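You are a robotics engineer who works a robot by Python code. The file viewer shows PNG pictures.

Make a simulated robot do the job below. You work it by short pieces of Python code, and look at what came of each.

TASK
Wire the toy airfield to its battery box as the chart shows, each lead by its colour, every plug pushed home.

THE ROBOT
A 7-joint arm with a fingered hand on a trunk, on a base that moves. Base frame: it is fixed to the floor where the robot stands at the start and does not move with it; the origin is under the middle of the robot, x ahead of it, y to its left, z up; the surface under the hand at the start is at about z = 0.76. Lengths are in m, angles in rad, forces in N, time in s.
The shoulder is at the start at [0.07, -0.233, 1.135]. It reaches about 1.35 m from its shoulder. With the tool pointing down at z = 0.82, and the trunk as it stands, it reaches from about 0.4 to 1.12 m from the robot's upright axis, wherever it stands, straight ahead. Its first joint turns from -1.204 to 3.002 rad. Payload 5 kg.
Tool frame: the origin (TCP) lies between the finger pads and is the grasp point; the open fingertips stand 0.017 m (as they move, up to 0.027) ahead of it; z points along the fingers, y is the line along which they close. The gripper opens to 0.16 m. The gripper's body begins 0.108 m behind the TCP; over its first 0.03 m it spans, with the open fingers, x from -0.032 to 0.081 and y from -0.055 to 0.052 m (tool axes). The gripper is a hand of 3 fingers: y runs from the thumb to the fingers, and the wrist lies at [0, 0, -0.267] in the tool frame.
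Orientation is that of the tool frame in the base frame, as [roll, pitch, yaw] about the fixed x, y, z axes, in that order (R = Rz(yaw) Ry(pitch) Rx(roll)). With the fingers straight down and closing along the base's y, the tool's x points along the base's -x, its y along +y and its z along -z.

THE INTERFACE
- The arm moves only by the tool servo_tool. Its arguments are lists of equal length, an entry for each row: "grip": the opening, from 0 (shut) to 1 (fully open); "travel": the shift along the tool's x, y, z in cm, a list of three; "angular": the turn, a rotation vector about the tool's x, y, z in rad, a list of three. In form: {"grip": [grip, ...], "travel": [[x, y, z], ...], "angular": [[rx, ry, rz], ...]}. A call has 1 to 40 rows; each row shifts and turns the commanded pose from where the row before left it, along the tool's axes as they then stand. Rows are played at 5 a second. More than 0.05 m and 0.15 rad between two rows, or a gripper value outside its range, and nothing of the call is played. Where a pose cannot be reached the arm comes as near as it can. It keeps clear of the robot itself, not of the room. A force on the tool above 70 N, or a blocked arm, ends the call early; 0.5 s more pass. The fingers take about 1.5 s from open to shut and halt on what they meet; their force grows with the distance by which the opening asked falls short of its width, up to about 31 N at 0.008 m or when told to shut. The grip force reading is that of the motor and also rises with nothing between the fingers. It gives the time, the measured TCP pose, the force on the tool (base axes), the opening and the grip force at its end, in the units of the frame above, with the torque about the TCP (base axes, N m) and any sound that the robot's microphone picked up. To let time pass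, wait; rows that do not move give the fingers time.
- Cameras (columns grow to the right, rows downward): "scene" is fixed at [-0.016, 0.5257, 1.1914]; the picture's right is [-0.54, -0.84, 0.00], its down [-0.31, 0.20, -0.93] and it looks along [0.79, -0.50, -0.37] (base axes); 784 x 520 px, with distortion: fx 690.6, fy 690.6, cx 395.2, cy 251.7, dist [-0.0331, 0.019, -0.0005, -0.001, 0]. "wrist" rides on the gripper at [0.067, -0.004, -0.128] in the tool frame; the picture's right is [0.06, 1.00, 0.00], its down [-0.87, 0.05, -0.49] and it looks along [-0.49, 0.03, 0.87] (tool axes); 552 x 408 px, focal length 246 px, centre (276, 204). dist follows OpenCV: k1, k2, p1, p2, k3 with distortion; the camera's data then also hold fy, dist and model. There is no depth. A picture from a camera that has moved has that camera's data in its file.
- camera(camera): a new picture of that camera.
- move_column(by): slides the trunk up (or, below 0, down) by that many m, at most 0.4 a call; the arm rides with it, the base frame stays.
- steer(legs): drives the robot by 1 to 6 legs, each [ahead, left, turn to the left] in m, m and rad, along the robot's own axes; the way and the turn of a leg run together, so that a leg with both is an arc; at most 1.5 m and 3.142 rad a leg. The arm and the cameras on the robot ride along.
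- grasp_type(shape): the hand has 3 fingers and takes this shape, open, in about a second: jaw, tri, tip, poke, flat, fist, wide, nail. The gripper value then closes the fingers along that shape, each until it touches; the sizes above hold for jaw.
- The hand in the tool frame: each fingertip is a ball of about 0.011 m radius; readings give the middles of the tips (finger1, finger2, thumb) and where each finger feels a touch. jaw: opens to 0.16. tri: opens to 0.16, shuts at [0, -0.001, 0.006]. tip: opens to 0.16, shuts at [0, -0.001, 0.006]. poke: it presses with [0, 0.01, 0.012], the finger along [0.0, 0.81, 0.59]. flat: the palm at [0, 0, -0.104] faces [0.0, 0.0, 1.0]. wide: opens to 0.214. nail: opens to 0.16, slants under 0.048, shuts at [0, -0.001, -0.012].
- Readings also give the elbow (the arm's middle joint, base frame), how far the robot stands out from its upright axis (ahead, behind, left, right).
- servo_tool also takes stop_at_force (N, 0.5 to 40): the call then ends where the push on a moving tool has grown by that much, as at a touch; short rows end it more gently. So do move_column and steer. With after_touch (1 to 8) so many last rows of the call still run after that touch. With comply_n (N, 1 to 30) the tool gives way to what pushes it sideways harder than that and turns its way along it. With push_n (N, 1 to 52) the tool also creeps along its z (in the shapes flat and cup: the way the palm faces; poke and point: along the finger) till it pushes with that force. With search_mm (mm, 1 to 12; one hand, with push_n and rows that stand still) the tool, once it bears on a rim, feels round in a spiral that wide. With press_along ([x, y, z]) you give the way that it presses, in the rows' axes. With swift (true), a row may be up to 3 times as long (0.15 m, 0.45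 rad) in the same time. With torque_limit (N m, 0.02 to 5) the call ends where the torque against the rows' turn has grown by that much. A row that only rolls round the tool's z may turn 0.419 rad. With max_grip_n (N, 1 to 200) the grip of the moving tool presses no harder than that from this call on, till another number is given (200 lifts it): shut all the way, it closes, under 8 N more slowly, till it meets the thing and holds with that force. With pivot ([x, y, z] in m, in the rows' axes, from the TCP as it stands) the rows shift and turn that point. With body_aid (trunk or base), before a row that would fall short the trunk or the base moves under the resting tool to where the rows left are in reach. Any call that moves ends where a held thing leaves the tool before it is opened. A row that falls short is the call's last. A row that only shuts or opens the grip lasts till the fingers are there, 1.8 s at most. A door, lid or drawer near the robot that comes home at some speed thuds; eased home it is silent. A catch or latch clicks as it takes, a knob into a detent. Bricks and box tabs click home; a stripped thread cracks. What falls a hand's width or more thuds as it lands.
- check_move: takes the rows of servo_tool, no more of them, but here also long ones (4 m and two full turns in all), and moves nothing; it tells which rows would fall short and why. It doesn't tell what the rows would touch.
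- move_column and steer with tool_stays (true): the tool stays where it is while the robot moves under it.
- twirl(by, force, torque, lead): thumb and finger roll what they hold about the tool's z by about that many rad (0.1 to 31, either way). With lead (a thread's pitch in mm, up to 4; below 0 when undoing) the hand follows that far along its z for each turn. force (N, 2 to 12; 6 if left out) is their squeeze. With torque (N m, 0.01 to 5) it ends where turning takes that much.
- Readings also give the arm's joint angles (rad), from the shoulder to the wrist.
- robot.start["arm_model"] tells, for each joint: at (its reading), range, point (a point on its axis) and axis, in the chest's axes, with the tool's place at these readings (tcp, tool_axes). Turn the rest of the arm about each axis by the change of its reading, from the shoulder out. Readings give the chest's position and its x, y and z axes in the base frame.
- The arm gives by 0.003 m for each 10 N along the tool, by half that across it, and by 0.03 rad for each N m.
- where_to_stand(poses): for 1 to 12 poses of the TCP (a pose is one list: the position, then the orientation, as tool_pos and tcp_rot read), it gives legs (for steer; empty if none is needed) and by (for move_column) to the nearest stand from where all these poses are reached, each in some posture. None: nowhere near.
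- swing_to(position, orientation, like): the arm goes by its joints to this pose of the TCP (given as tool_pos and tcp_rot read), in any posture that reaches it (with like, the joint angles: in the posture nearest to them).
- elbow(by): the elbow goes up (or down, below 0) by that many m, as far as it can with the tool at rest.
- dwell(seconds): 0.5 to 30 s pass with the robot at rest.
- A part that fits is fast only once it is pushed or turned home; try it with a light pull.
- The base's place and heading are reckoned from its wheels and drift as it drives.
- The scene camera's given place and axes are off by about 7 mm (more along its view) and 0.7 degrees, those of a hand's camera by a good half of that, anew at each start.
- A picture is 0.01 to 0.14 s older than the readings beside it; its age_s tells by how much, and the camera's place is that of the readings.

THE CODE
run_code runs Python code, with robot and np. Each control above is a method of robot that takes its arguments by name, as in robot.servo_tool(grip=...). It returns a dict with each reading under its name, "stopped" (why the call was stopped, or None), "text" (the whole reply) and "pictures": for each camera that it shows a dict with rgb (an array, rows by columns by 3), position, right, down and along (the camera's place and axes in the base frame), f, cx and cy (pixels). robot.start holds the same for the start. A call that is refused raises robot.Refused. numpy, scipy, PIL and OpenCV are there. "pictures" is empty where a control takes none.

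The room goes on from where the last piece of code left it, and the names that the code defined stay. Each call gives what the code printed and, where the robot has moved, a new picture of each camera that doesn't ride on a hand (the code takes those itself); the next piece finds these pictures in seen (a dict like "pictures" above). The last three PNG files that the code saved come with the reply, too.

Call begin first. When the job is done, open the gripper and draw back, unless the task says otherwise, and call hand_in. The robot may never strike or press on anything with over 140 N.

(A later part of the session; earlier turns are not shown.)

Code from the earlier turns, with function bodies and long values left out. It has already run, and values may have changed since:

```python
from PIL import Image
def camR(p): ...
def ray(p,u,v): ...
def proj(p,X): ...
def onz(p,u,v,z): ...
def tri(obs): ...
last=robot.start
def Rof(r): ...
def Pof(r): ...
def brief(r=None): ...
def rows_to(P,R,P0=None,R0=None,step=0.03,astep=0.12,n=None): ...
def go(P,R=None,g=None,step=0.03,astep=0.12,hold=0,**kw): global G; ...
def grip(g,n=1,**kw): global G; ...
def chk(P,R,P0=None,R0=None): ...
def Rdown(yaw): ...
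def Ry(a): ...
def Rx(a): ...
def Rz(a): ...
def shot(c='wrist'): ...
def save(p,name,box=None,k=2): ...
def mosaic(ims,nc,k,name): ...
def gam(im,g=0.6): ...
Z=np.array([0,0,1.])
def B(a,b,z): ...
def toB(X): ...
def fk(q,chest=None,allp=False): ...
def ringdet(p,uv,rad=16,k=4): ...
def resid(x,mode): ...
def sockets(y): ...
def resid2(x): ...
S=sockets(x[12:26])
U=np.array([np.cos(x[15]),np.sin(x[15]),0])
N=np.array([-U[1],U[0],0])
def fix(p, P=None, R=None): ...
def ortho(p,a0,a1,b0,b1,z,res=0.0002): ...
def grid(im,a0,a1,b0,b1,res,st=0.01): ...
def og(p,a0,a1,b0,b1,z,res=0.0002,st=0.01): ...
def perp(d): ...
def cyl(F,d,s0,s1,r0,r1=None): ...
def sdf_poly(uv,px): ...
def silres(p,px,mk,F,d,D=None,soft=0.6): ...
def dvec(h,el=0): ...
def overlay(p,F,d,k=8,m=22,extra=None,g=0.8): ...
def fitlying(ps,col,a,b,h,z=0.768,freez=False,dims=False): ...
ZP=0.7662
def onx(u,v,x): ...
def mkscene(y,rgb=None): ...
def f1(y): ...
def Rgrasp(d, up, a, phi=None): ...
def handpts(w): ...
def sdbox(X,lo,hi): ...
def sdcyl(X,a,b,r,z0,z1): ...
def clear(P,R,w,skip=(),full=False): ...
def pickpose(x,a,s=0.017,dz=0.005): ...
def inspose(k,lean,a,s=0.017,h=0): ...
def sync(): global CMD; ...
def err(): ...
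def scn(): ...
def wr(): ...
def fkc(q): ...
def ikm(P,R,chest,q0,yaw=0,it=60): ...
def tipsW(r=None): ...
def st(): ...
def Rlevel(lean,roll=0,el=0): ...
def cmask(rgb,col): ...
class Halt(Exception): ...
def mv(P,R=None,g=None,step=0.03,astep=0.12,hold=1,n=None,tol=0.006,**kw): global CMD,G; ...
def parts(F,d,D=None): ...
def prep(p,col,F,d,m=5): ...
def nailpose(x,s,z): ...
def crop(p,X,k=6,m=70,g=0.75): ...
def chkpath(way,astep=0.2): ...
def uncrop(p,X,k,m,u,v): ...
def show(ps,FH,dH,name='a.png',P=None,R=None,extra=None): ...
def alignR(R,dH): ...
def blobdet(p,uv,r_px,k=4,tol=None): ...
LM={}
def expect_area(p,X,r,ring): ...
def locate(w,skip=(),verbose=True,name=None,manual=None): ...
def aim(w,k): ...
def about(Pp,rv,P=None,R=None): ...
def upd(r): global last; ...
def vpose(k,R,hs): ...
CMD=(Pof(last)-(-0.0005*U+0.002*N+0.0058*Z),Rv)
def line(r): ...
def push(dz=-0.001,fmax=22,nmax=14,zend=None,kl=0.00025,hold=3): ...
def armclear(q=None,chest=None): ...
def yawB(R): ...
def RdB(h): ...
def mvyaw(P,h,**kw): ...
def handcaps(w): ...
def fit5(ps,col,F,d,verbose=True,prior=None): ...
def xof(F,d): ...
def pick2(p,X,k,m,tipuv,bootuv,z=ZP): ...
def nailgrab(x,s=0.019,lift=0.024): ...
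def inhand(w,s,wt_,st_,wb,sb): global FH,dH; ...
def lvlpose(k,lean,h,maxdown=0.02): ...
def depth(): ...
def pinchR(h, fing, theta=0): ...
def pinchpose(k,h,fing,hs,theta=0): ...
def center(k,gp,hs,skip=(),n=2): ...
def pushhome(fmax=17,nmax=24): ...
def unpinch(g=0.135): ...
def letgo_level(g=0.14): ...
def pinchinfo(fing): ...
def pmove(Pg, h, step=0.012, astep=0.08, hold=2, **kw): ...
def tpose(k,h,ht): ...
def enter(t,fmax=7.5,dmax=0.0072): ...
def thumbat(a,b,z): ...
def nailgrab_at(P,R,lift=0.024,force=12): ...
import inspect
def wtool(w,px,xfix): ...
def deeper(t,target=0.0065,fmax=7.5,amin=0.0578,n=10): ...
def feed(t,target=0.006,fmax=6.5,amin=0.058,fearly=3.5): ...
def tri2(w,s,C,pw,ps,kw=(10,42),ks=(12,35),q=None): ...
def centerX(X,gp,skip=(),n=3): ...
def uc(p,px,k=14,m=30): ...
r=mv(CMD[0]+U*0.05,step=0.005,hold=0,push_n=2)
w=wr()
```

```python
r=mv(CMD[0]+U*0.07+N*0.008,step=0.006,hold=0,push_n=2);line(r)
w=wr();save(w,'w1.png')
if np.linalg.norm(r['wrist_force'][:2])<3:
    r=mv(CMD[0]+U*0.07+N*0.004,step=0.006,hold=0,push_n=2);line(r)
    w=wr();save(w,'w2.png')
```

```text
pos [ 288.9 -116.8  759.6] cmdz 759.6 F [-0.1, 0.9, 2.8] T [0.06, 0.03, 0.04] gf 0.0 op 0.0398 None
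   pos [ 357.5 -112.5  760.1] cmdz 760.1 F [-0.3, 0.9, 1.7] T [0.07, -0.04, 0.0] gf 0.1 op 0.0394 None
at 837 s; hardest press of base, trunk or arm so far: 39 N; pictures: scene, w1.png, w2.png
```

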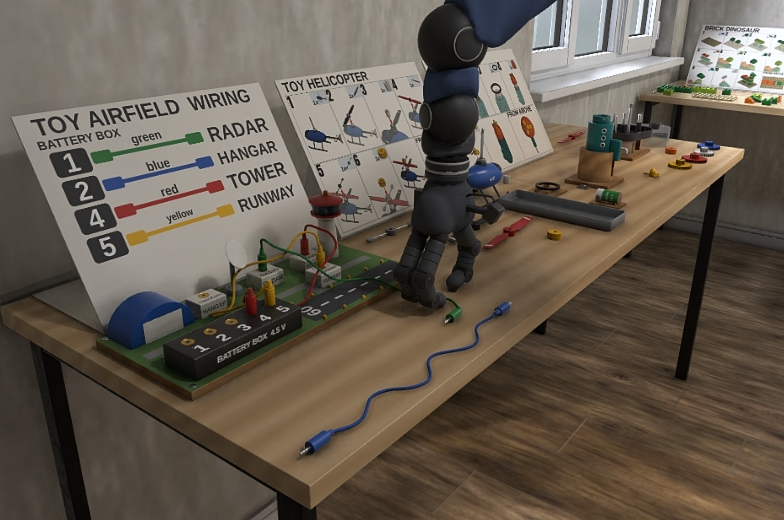

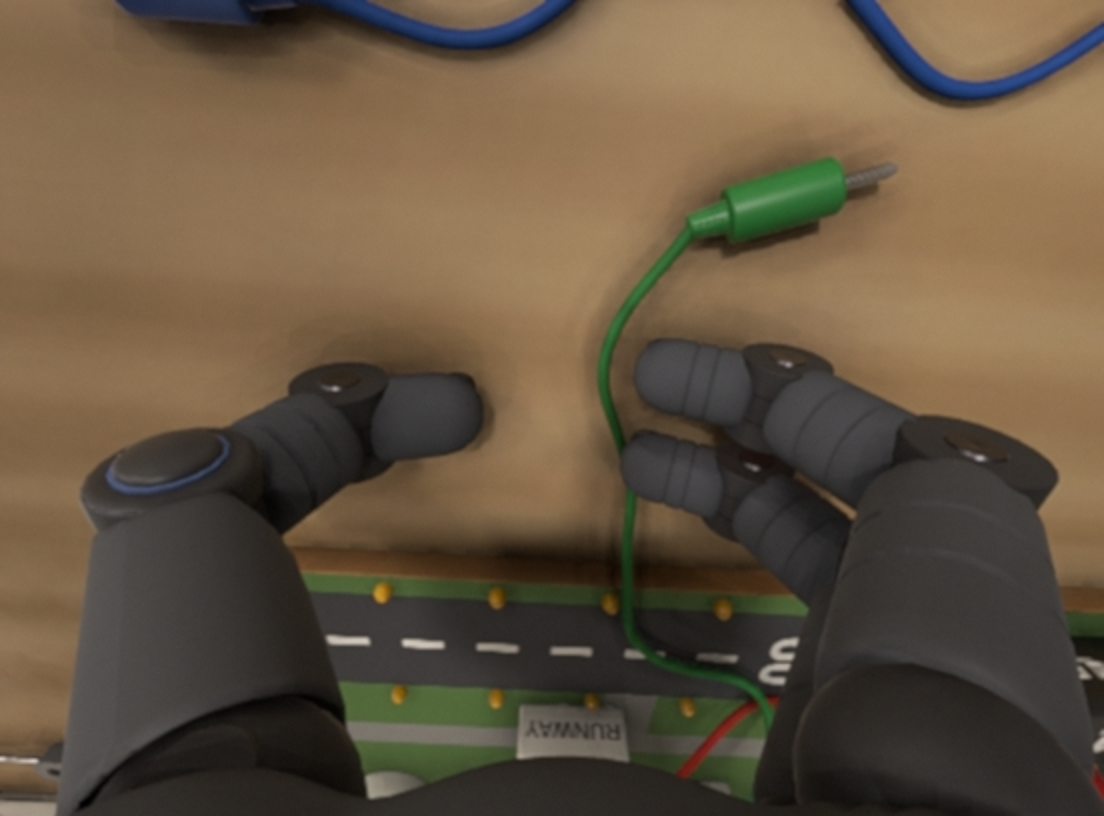

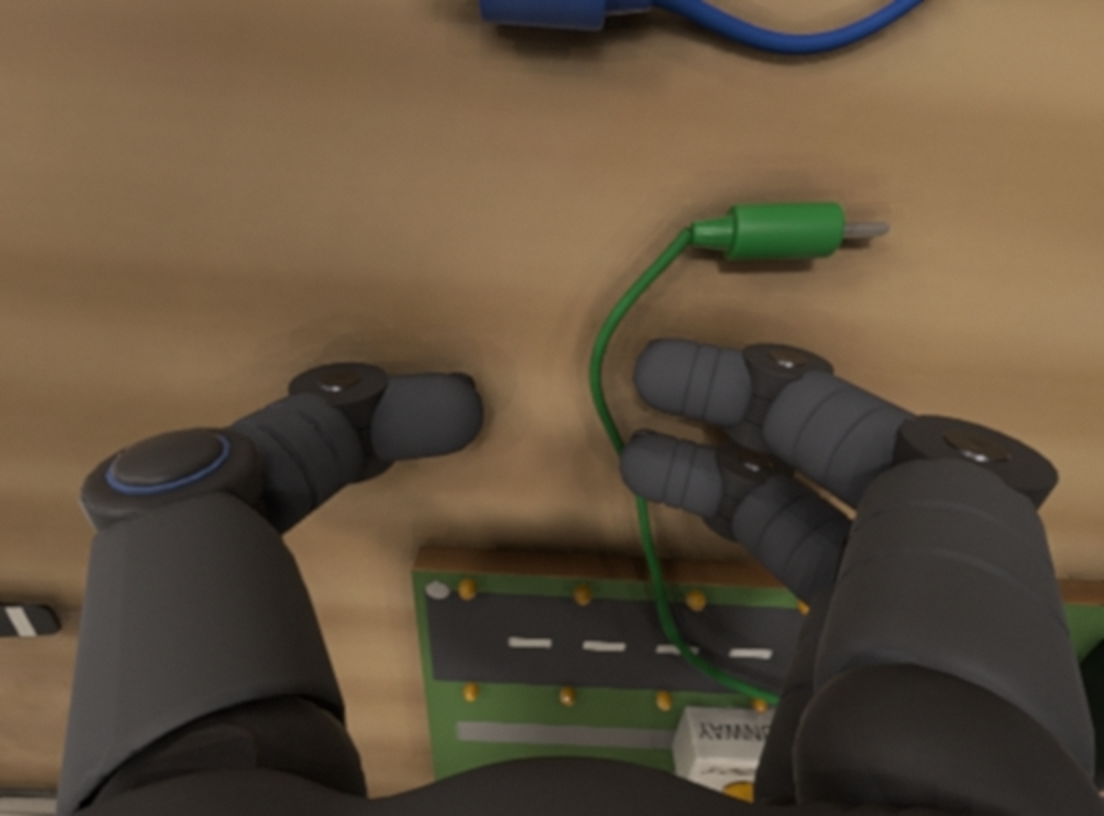

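```python
r=mv(CMD[0]+U*0.05+N*0.033,step=0.006,hold=0,push_n=2);line(r)
w=wr();save(w,'w1.png')
r=mv(CMD[0]+Z*0.003,n=1,hold=1);line(r)
r=mv(CMD[0]-U*0.014+Z*0.002,step=0.005,hold=0);line(r)
r=mv(CMD[0]+Z*0.06,step=0.012,hold=2);line(r)
w=wr();save(w,'w2.png')
```

```text
pos [408.8 -78.9 759.4] cmdz 759.4 F [-0.6, 1.6, 3.3] T [0.07, -0.01, 0.05] gf 0.0 op 0.0398 [None, [-0.0094, 0.0252, -0.0012], None]
   pos [407.1 -78.9 761. ] cmdz 762.4 F [0.9, -0.2, 0.4] T [0.01, -0.01, 0.0] gf 0.1 op 0.0401 None
   pos [396.1 -78.7 763. ] cmdz 764.4 F [-0.1, -0.6, 0.8] T [0.03, 0.03, -0.02] gf 0.1 op 0.0401 None
   pos [394.7 -77.2 823.1] cmdz 824.4 F [-0.24, -0.32, 0.04] T [0.0, -0.01, 0.02] gf 0.1 op 0.0401 None
at 844 s; hardest press of base, trunk or arm so far: 39 N; pictures: scene, w1.png, w2.png
```

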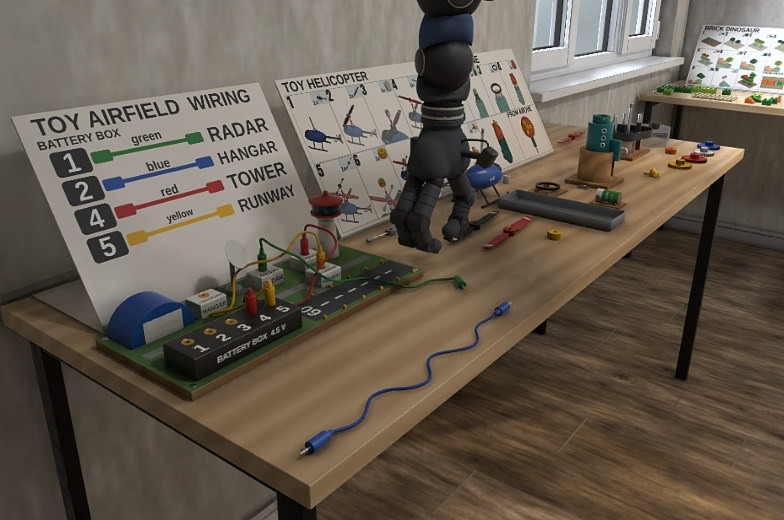

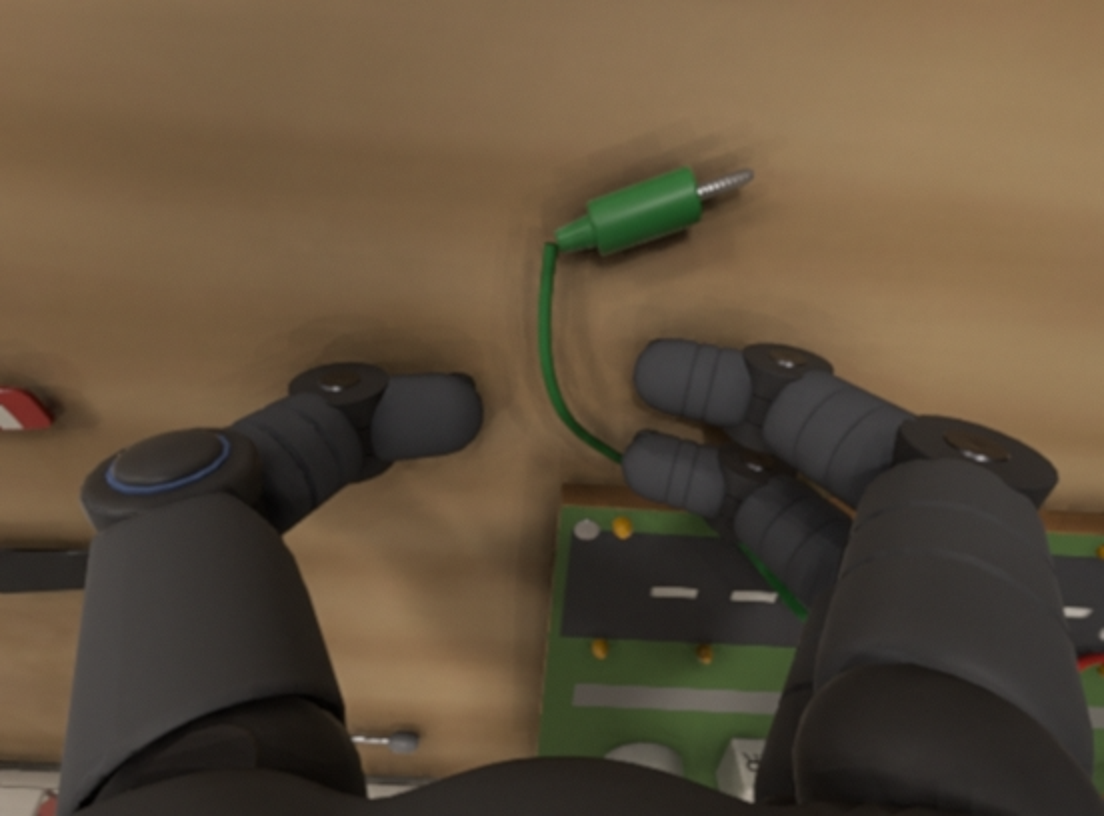

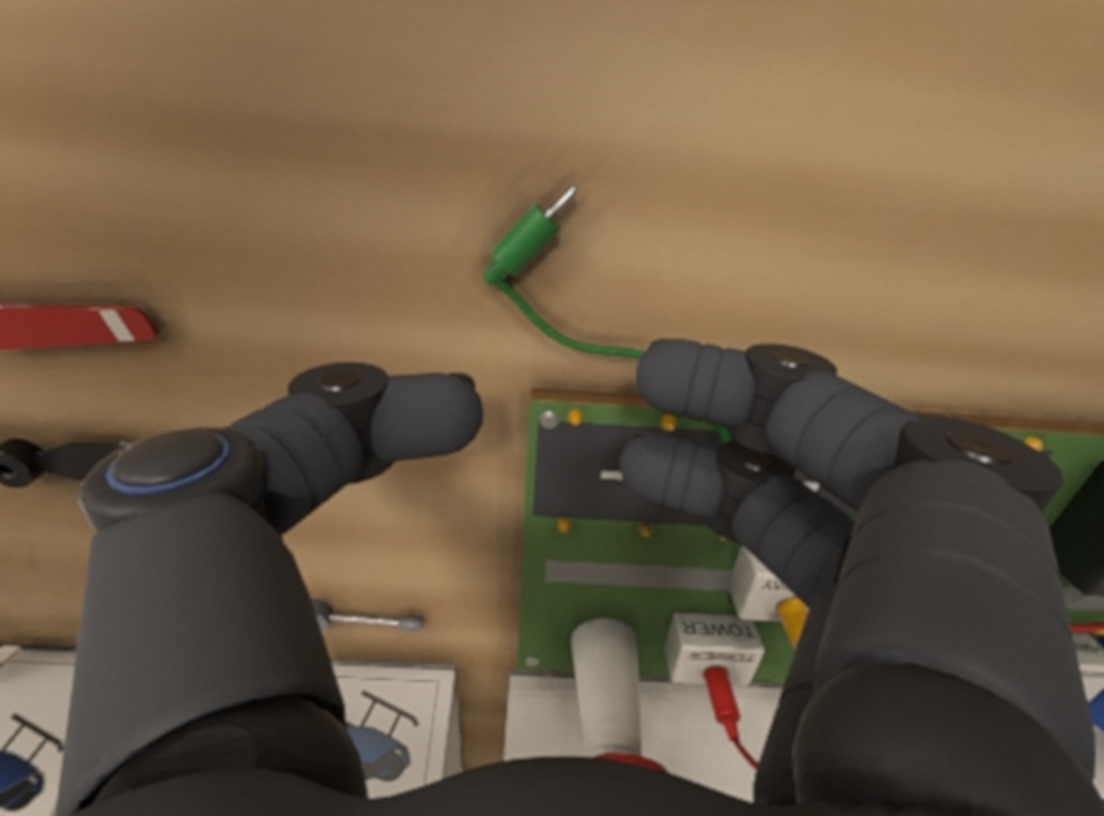

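```python
xg=fitlying([w],'green',.395,-.135,np.radians(230),z=ZP);print('green',xg[:2],np.degrees(xg[2]))
mv(B(.36,-.12,.90),hold=0)
grip(0.14,1)
x=np.array([-.021,-.210,np.pi,ZP])
P,R=nailpose(x,0.019,0.88);mvyaw(P,0.0)
P,R=nailpose(x,0.019,0.79)
r=mv(P,R,step=0.02,hold=3,stop_at_force=5);line(r)
w=wr();x=fitlying([w],'blue',x[0],x[1],x[2],z=ZP);print(x[:2],np.degrees(x[2]))
save(w,'w.png')
```

```text
green [ 0.401  -0.1195] 229.75629752294623
   pos [  -3.7 -208.2  787.4] cmdz 790.0 F [0.13, -0.1, -0.27] T [0.01, 0.0, 0.0] gf 0.0 op 0.0216 None
[-0.021  -0.2095] 180.02441549284143
at 856 s; hardest press of base, trunk or arm so far: 39 N; pictures: scene, w.png
```

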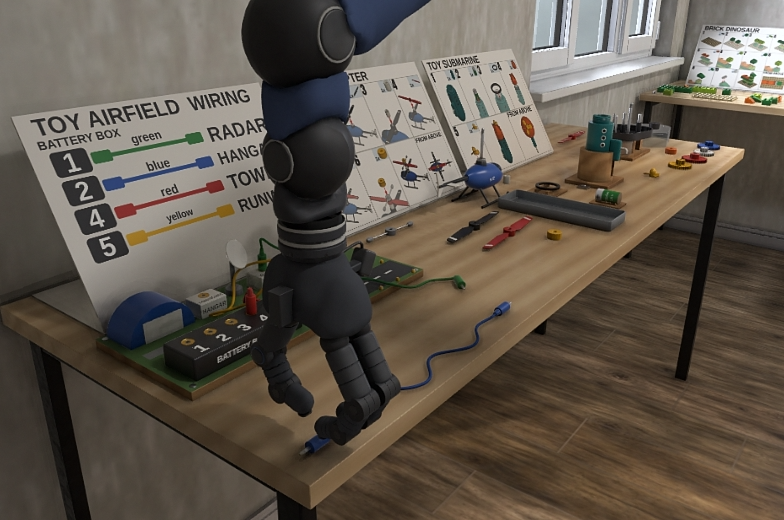

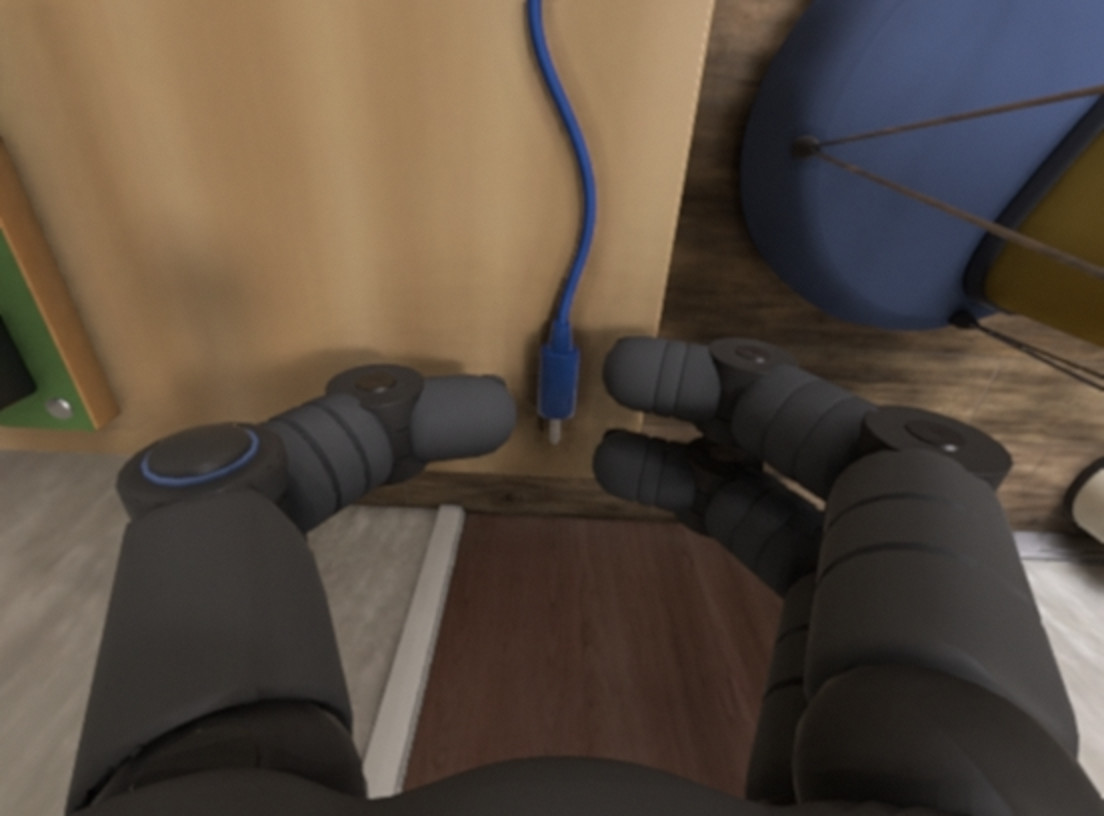

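```python
nailgrab(x,s=0.020)
r=grip(0,1,max_grip_n=10)
w=wr();s=scn();mosaic([crop(w,w['tcp']),crop(s,w['tcp'],12,35)],2,1,'a.png')
```

```text
meas-cmd mm (a,b,z) [-1.4  0.2 -2.9] rot [-0.0046  0.003   0.0011]
STOPPED stopped in row 7: the force on the tool changed by as much as was asked; the commanded pos
   pos [  -1.  -208.2  758.6] cmdz 758.6 F [-0.6, 0.0, 0.6] T [-0.02, -0.01, 0.02] gf 0.0 op 0.0222 None
   pos [  -1.5 -209.   758.5] cmdz 758.5 F [-0.17, -0.17, 3.06] T [0.0, 0.02, 0.0] gf 5.2 op 0.006 [[0.0123, 0.0038, -0.0075], [-0.0148, 0.0059, -0.0081], [-0.0014, -0.0093, -0.0091]]
   pos [  -1.3 -210.8  781.8] cmdz 782.5 F [-0.57, -0.45, 0.31] T [0.01, -0.02, 0.01] gf 5.3 op 0.0057 [[0.0123, 0.0038, -0.0091], [-0.0145, 0.0034, -0.0092], [-0.0005, -0.0073, -0.0098]]
t 862.8 pos [0.5076, 0.2798, 0.7816] rot [3.137, -0.003, -1.212] F [0.0, 0.3, -0.1] T [-0.03, -0.01, 0.0] open 0.0052 gf 12.4 stop None
   tips [[0.0153, 0.0113, -0.0115], [-0.0151, 0.0118, -0.0115], [-0.0007, -0.015, -0.0142]] q [1.522, -0.199, -2.019, 1.693, -1.145, -0.099, -0.051] {'mean force': [-0.39, 0.07, 0.07], 'touch': [[0.0137, 0.0026, -0.0088], [-0.0142, 0.004, -0.0097], [-0.0007, -0.0061, -0.0097]], "joints allow a turn about the tool's z of": [3.142, -3.142], 'hardest press of base, trunk or arm so far': '39 N'}
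   tipsB [[0.0139, -0.2222, 0.7932], [-0.0165, -0.2226, 0.7931], [-0.0021, -0.1958, 0.7957]]
at 863 s; hardest press of base, trunk or arm so far: 39 N; pictures: scene, a.png
```

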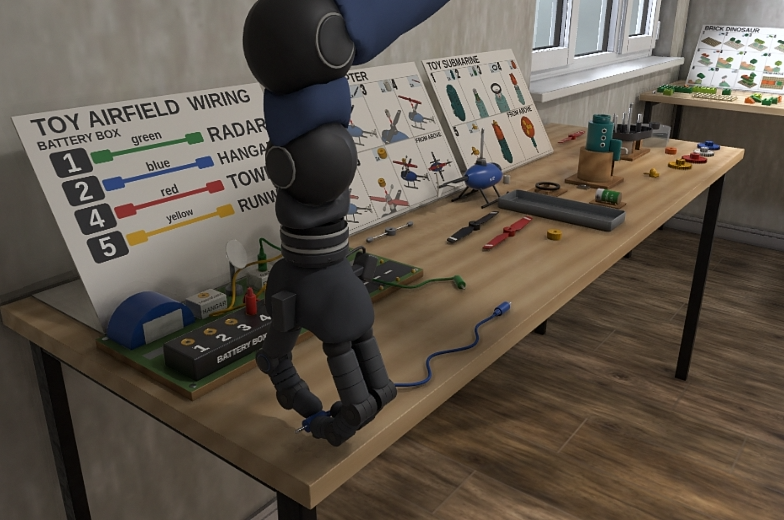

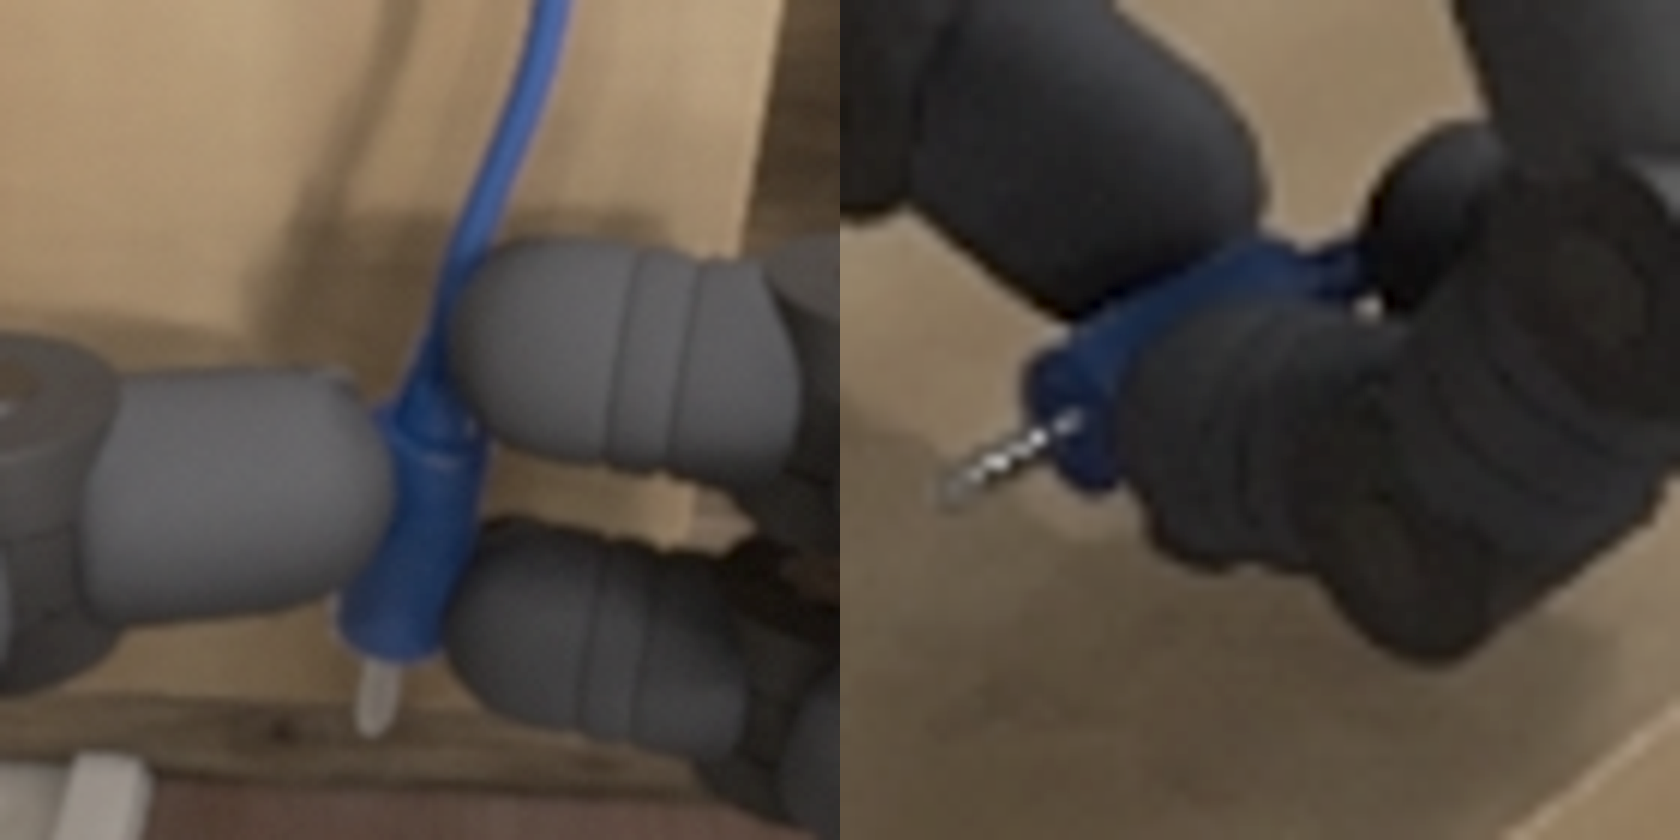

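```python
r=grip(0,1,max_grip_n=11)
r=mv(B(.0,-.13,.84),step=0.015,hold=0);line(r)
r=mv(B(.06,-.10,.94),step=0.02,hold=0);line(r)
r=mv(B(.14,-.10,1.0),step=0.02,hold=0);line(r)
s0=scn()
r=mv(B(.19,-.10,1.03),step=0.02,hold=0)
r=mvyaw(B(.20,-.10,1.03),-np.pi+0.25);line(r)
r=mv(B(.17,-.10,.97),Rlevel(np.radians(-48)),astep=0.1,hold=3);line(r)
w5=wr();s5=scn();mosaic([crop(w5,w5['tcp']),crop(s5,w5['tcp'],12,35)],2,1,'a.png');save(w5,'w.png')
```

```text
pos [   0.1 -130.7  840.2] cmdz 840.0 F [-1.0, 0.6, -0.6] T [0.02, -0.01, 0.03] gf 10.9 op 0.0038 [[0.0128, 0.0028, -0.0086], [-0.0148, 0.0044, -0.0106], [-0.0009, -0.0065, -0.0098]]
   pos [  59.2 -101.1  939.9] cmdz 940.0 F [-0.1, 0.2, 0.2] T [-0.01, -0.01, 0.02] gf 11.2 op 0.0038 [[0.0127, 0.0032, -0.0078], [-0.0142, 0.0039, -0.0097], [-0.0009, -0.0066, -0.0103]]
   pos [ 139.8 -100.2  999.9] cmdz 1000.0 F [-0.2, 0.2, -0.2] T [-0.02, -0.02, 0.0] gf 10.4 op 0.0038 [[0.0138, 0.0031, -0.0083], [-0.0134, 0.0043, -0.0099], [-0.0007, -0.0056, -0.0098]]
   pos [ 200.2 -102.2 1031.4] cmdz 1030.0 F [0.9, 1.0, 0.3] T [0.02, -0.02, 0.0] gf 11.1 op 0.0023 [[0.0124, 0.0036, -0.0043], [-0.0139, 0.0038, -0.0084], [-0.0023, -0.006, -0.0076]]
   pos [ 170.5 -101.2  970.8] cmdz 970.0 F [-0.02, -0.37, 0.0] T [0.03, -0.01, -0.01] gf 11.3 op 0.0023 [[0.012, 0.0031, -0.0043], [-0.0152, 0.0043, -0.0074], [-0.0018, -0.0062, -0.0083]]
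at 885 s; hardest press of base, trunk or arm so far: 39 N; pictures: scene, a.png, w.png
```

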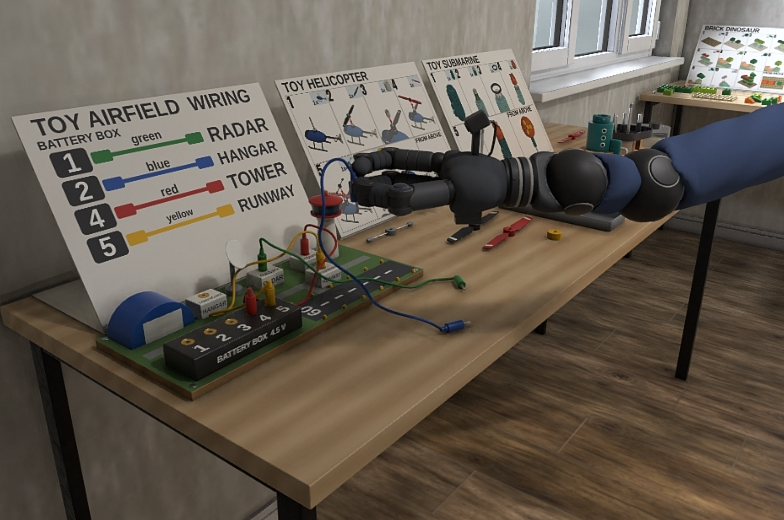

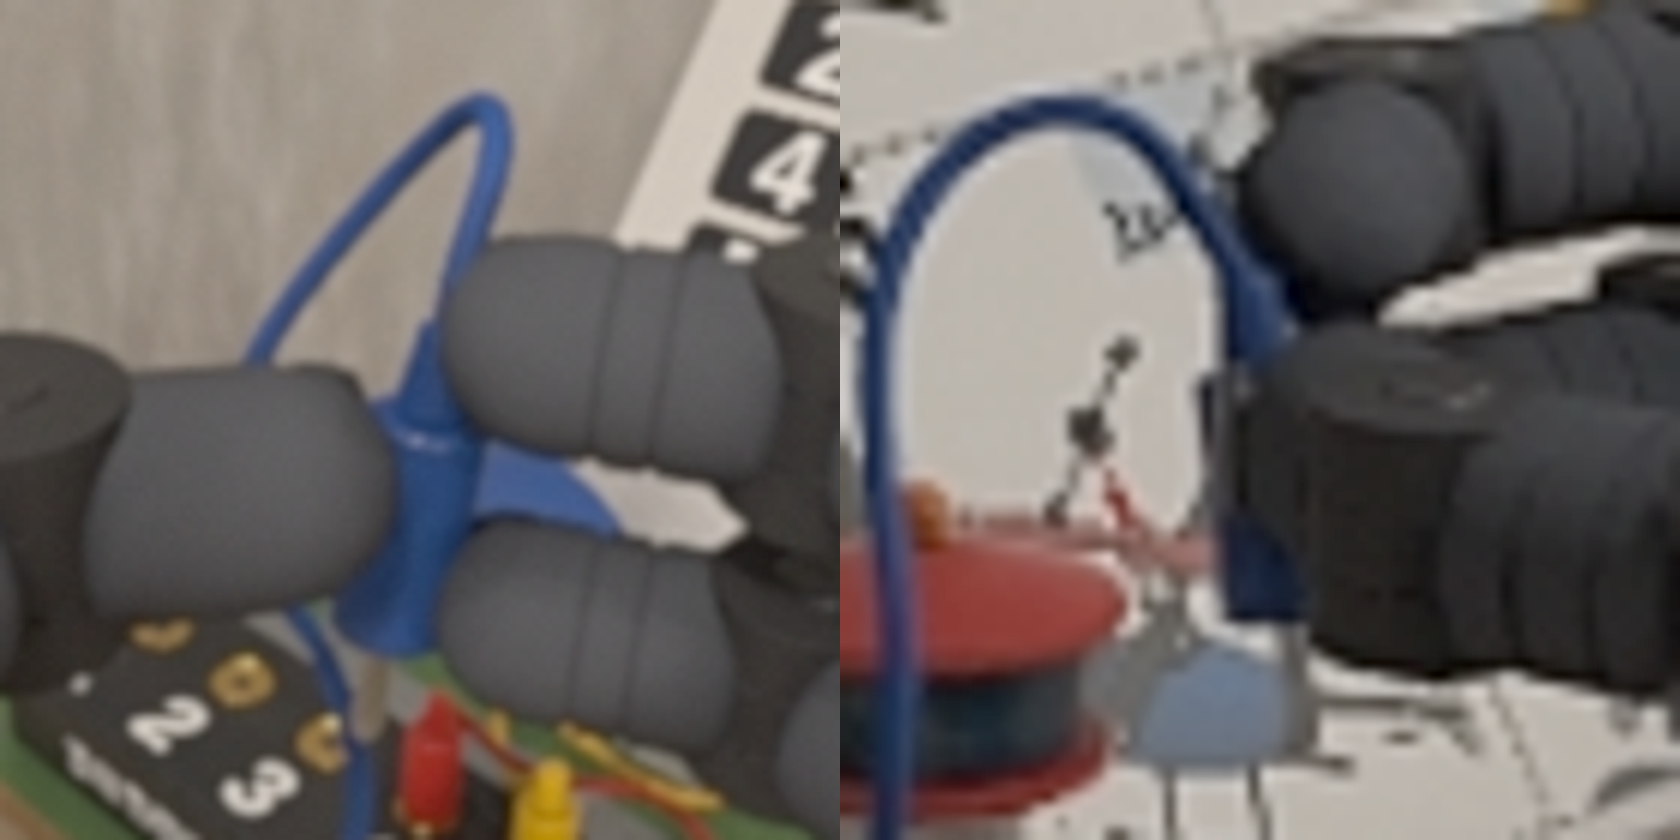

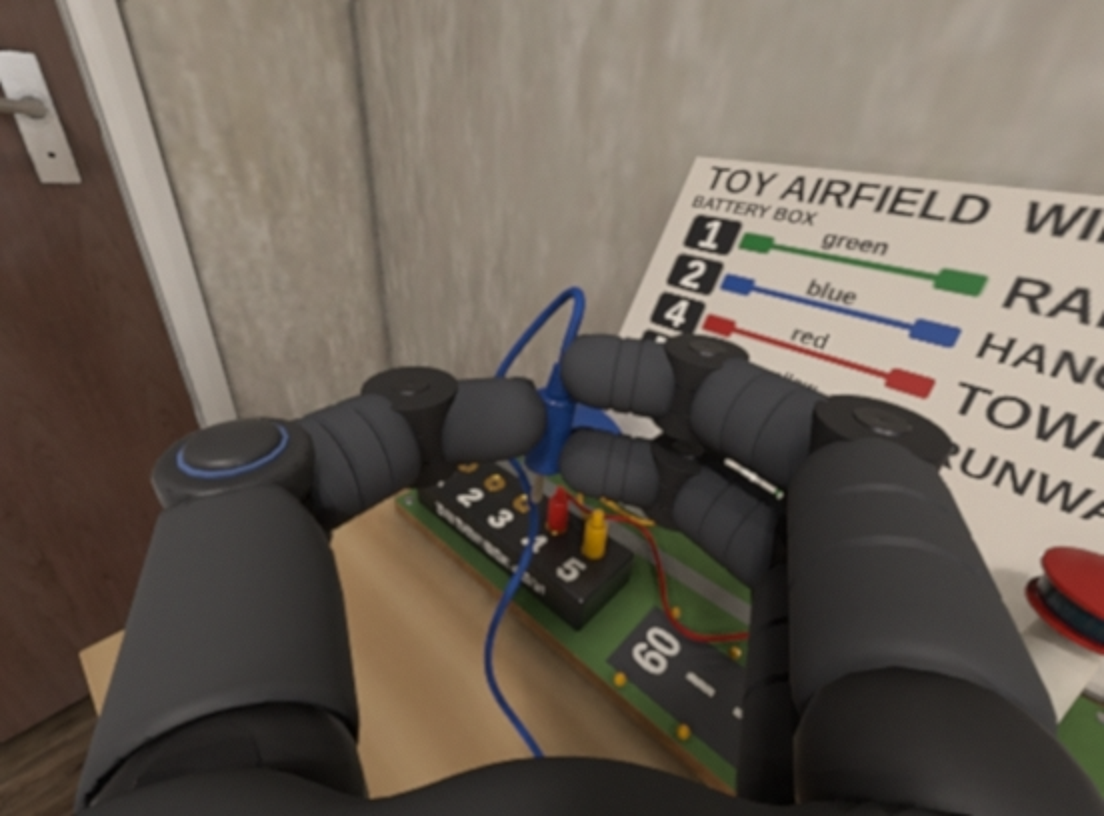

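```python
r=grip(0,3,max_grip_n=9);line(r);err()
w5=wr();s5=scn();mosaic([crop(w5,w5['tcp']),crop(s5,w5['tcp'],12,35)],2,1,'a.png')
print(toB(w5['tcp']),toB(Pof(last)),toB(CMD[0]),last['robot x, y, heading'],last['chest position'])
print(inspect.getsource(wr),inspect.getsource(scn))
```

```text
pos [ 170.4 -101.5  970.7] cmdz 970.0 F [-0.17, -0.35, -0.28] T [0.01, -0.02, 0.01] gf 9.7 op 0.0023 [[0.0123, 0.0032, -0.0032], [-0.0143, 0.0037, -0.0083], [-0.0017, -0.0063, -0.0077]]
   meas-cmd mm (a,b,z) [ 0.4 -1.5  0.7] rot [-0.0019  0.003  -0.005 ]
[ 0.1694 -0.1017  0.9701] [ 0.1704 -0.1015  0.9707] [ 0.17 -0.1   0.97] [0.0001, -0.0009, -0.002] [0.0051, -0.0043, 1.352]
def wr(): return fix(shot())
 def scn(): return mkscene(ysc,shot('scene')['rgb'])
at 886 s; hardest press of base, trunk or arm so far: 39 N; pictures: scene, a.png
```

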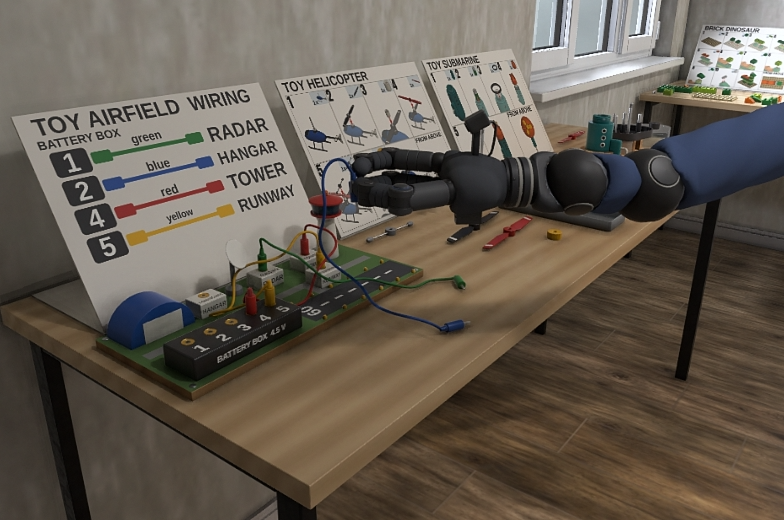

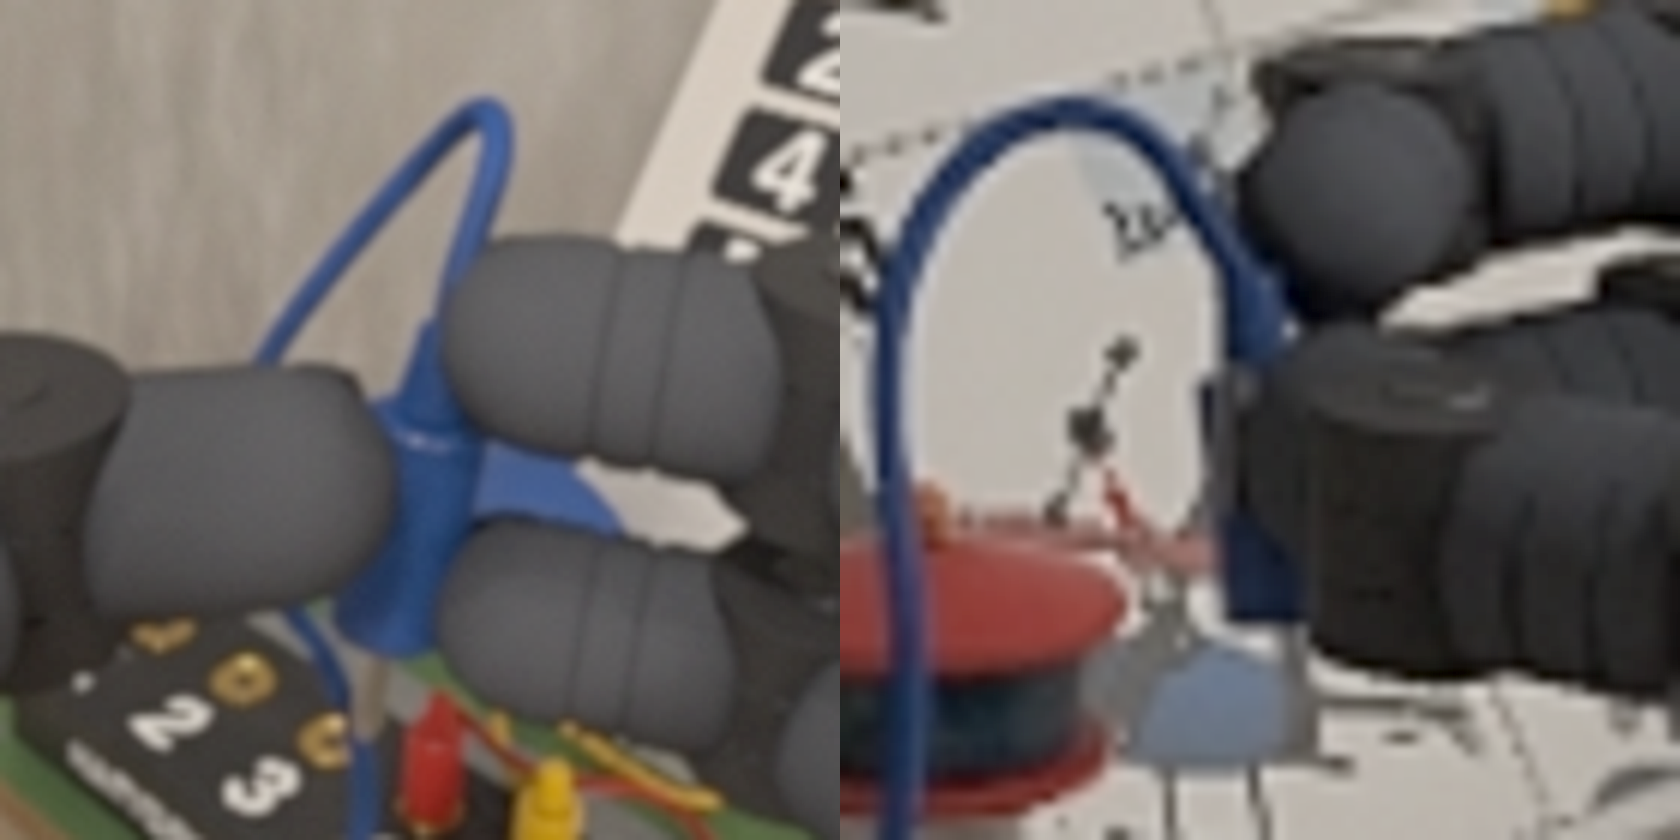

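```python
q=locate(w5)
def mark(p,Xs,C,k,m):
    im=Image.fromarray(crop(p,C,k,m));from PIL import ImageDraw;d=ImageDraw.Draw(im);c=proj(p,C);o=np.array([int(c[0])-m,int(c[1])-m])
    for X in Xs:
        u=(proj(p,X)-o+.5)*k-.5;d.line([u[0]-7,u[1],u[0]+7,u[1]],fill='cyan');d.line([u[0],u[1]-7,u[0],u[1]+7],fill='cyan')
    return np.array(im)
tips=[w5['tcp']+w5['R']@np.array(t_) for t_ in last['fingertips']]
mosaic([mark(w5,list(S.values())+list(LM.values()),S['3'],7,60),mark(s5,list(S.values()),S['3'],7,60),mark(w5,tips,w5['tcp'],7,60),mark(s5,tips,w5['tcp'],14,30)],2,2,'a.png')
```

```text
locate d(a,b,z)mm [1.4 1.1 1.3] rot [-0.0003  0.0008 -0.0001] [('1', 1.19, [-0.5, -1.0]), ('3', 1.16, [1.4, 0.4])]
at 886 s; hardest press of base, trunk or arm so far: 39 N; pictures: none, as the robot has not moved
```

View a.png

```text
The path a.png is not an absolute path, it should start with `/`. Maybe you meant /a.png?
```

```python
import os
mosaic([mark(w5,list(S.values())+list(LM.values()),S['3'],7,60),mark(s5,list(S.values()),S['3'],7,60),mark(w5,tips,w5['tcp'],7,60),mark(s5,tips,w5['tcp'],14,30)],2,2,'m.png')
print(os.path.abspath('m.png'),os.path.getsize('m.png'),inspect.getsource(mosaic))
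```

```text
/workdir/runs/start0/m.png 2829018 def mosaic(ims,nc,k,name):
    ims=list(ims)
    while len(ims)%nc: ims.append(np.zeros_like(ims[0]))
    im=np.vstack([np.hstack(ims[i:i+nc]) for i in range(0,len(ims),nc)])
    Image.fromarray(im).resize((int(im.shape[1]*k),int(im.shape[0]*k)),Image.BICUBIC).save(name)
at 886 s; hardest press of base, trunk or arm so far: 39 N; pictures: none, as the robot has not moved
```

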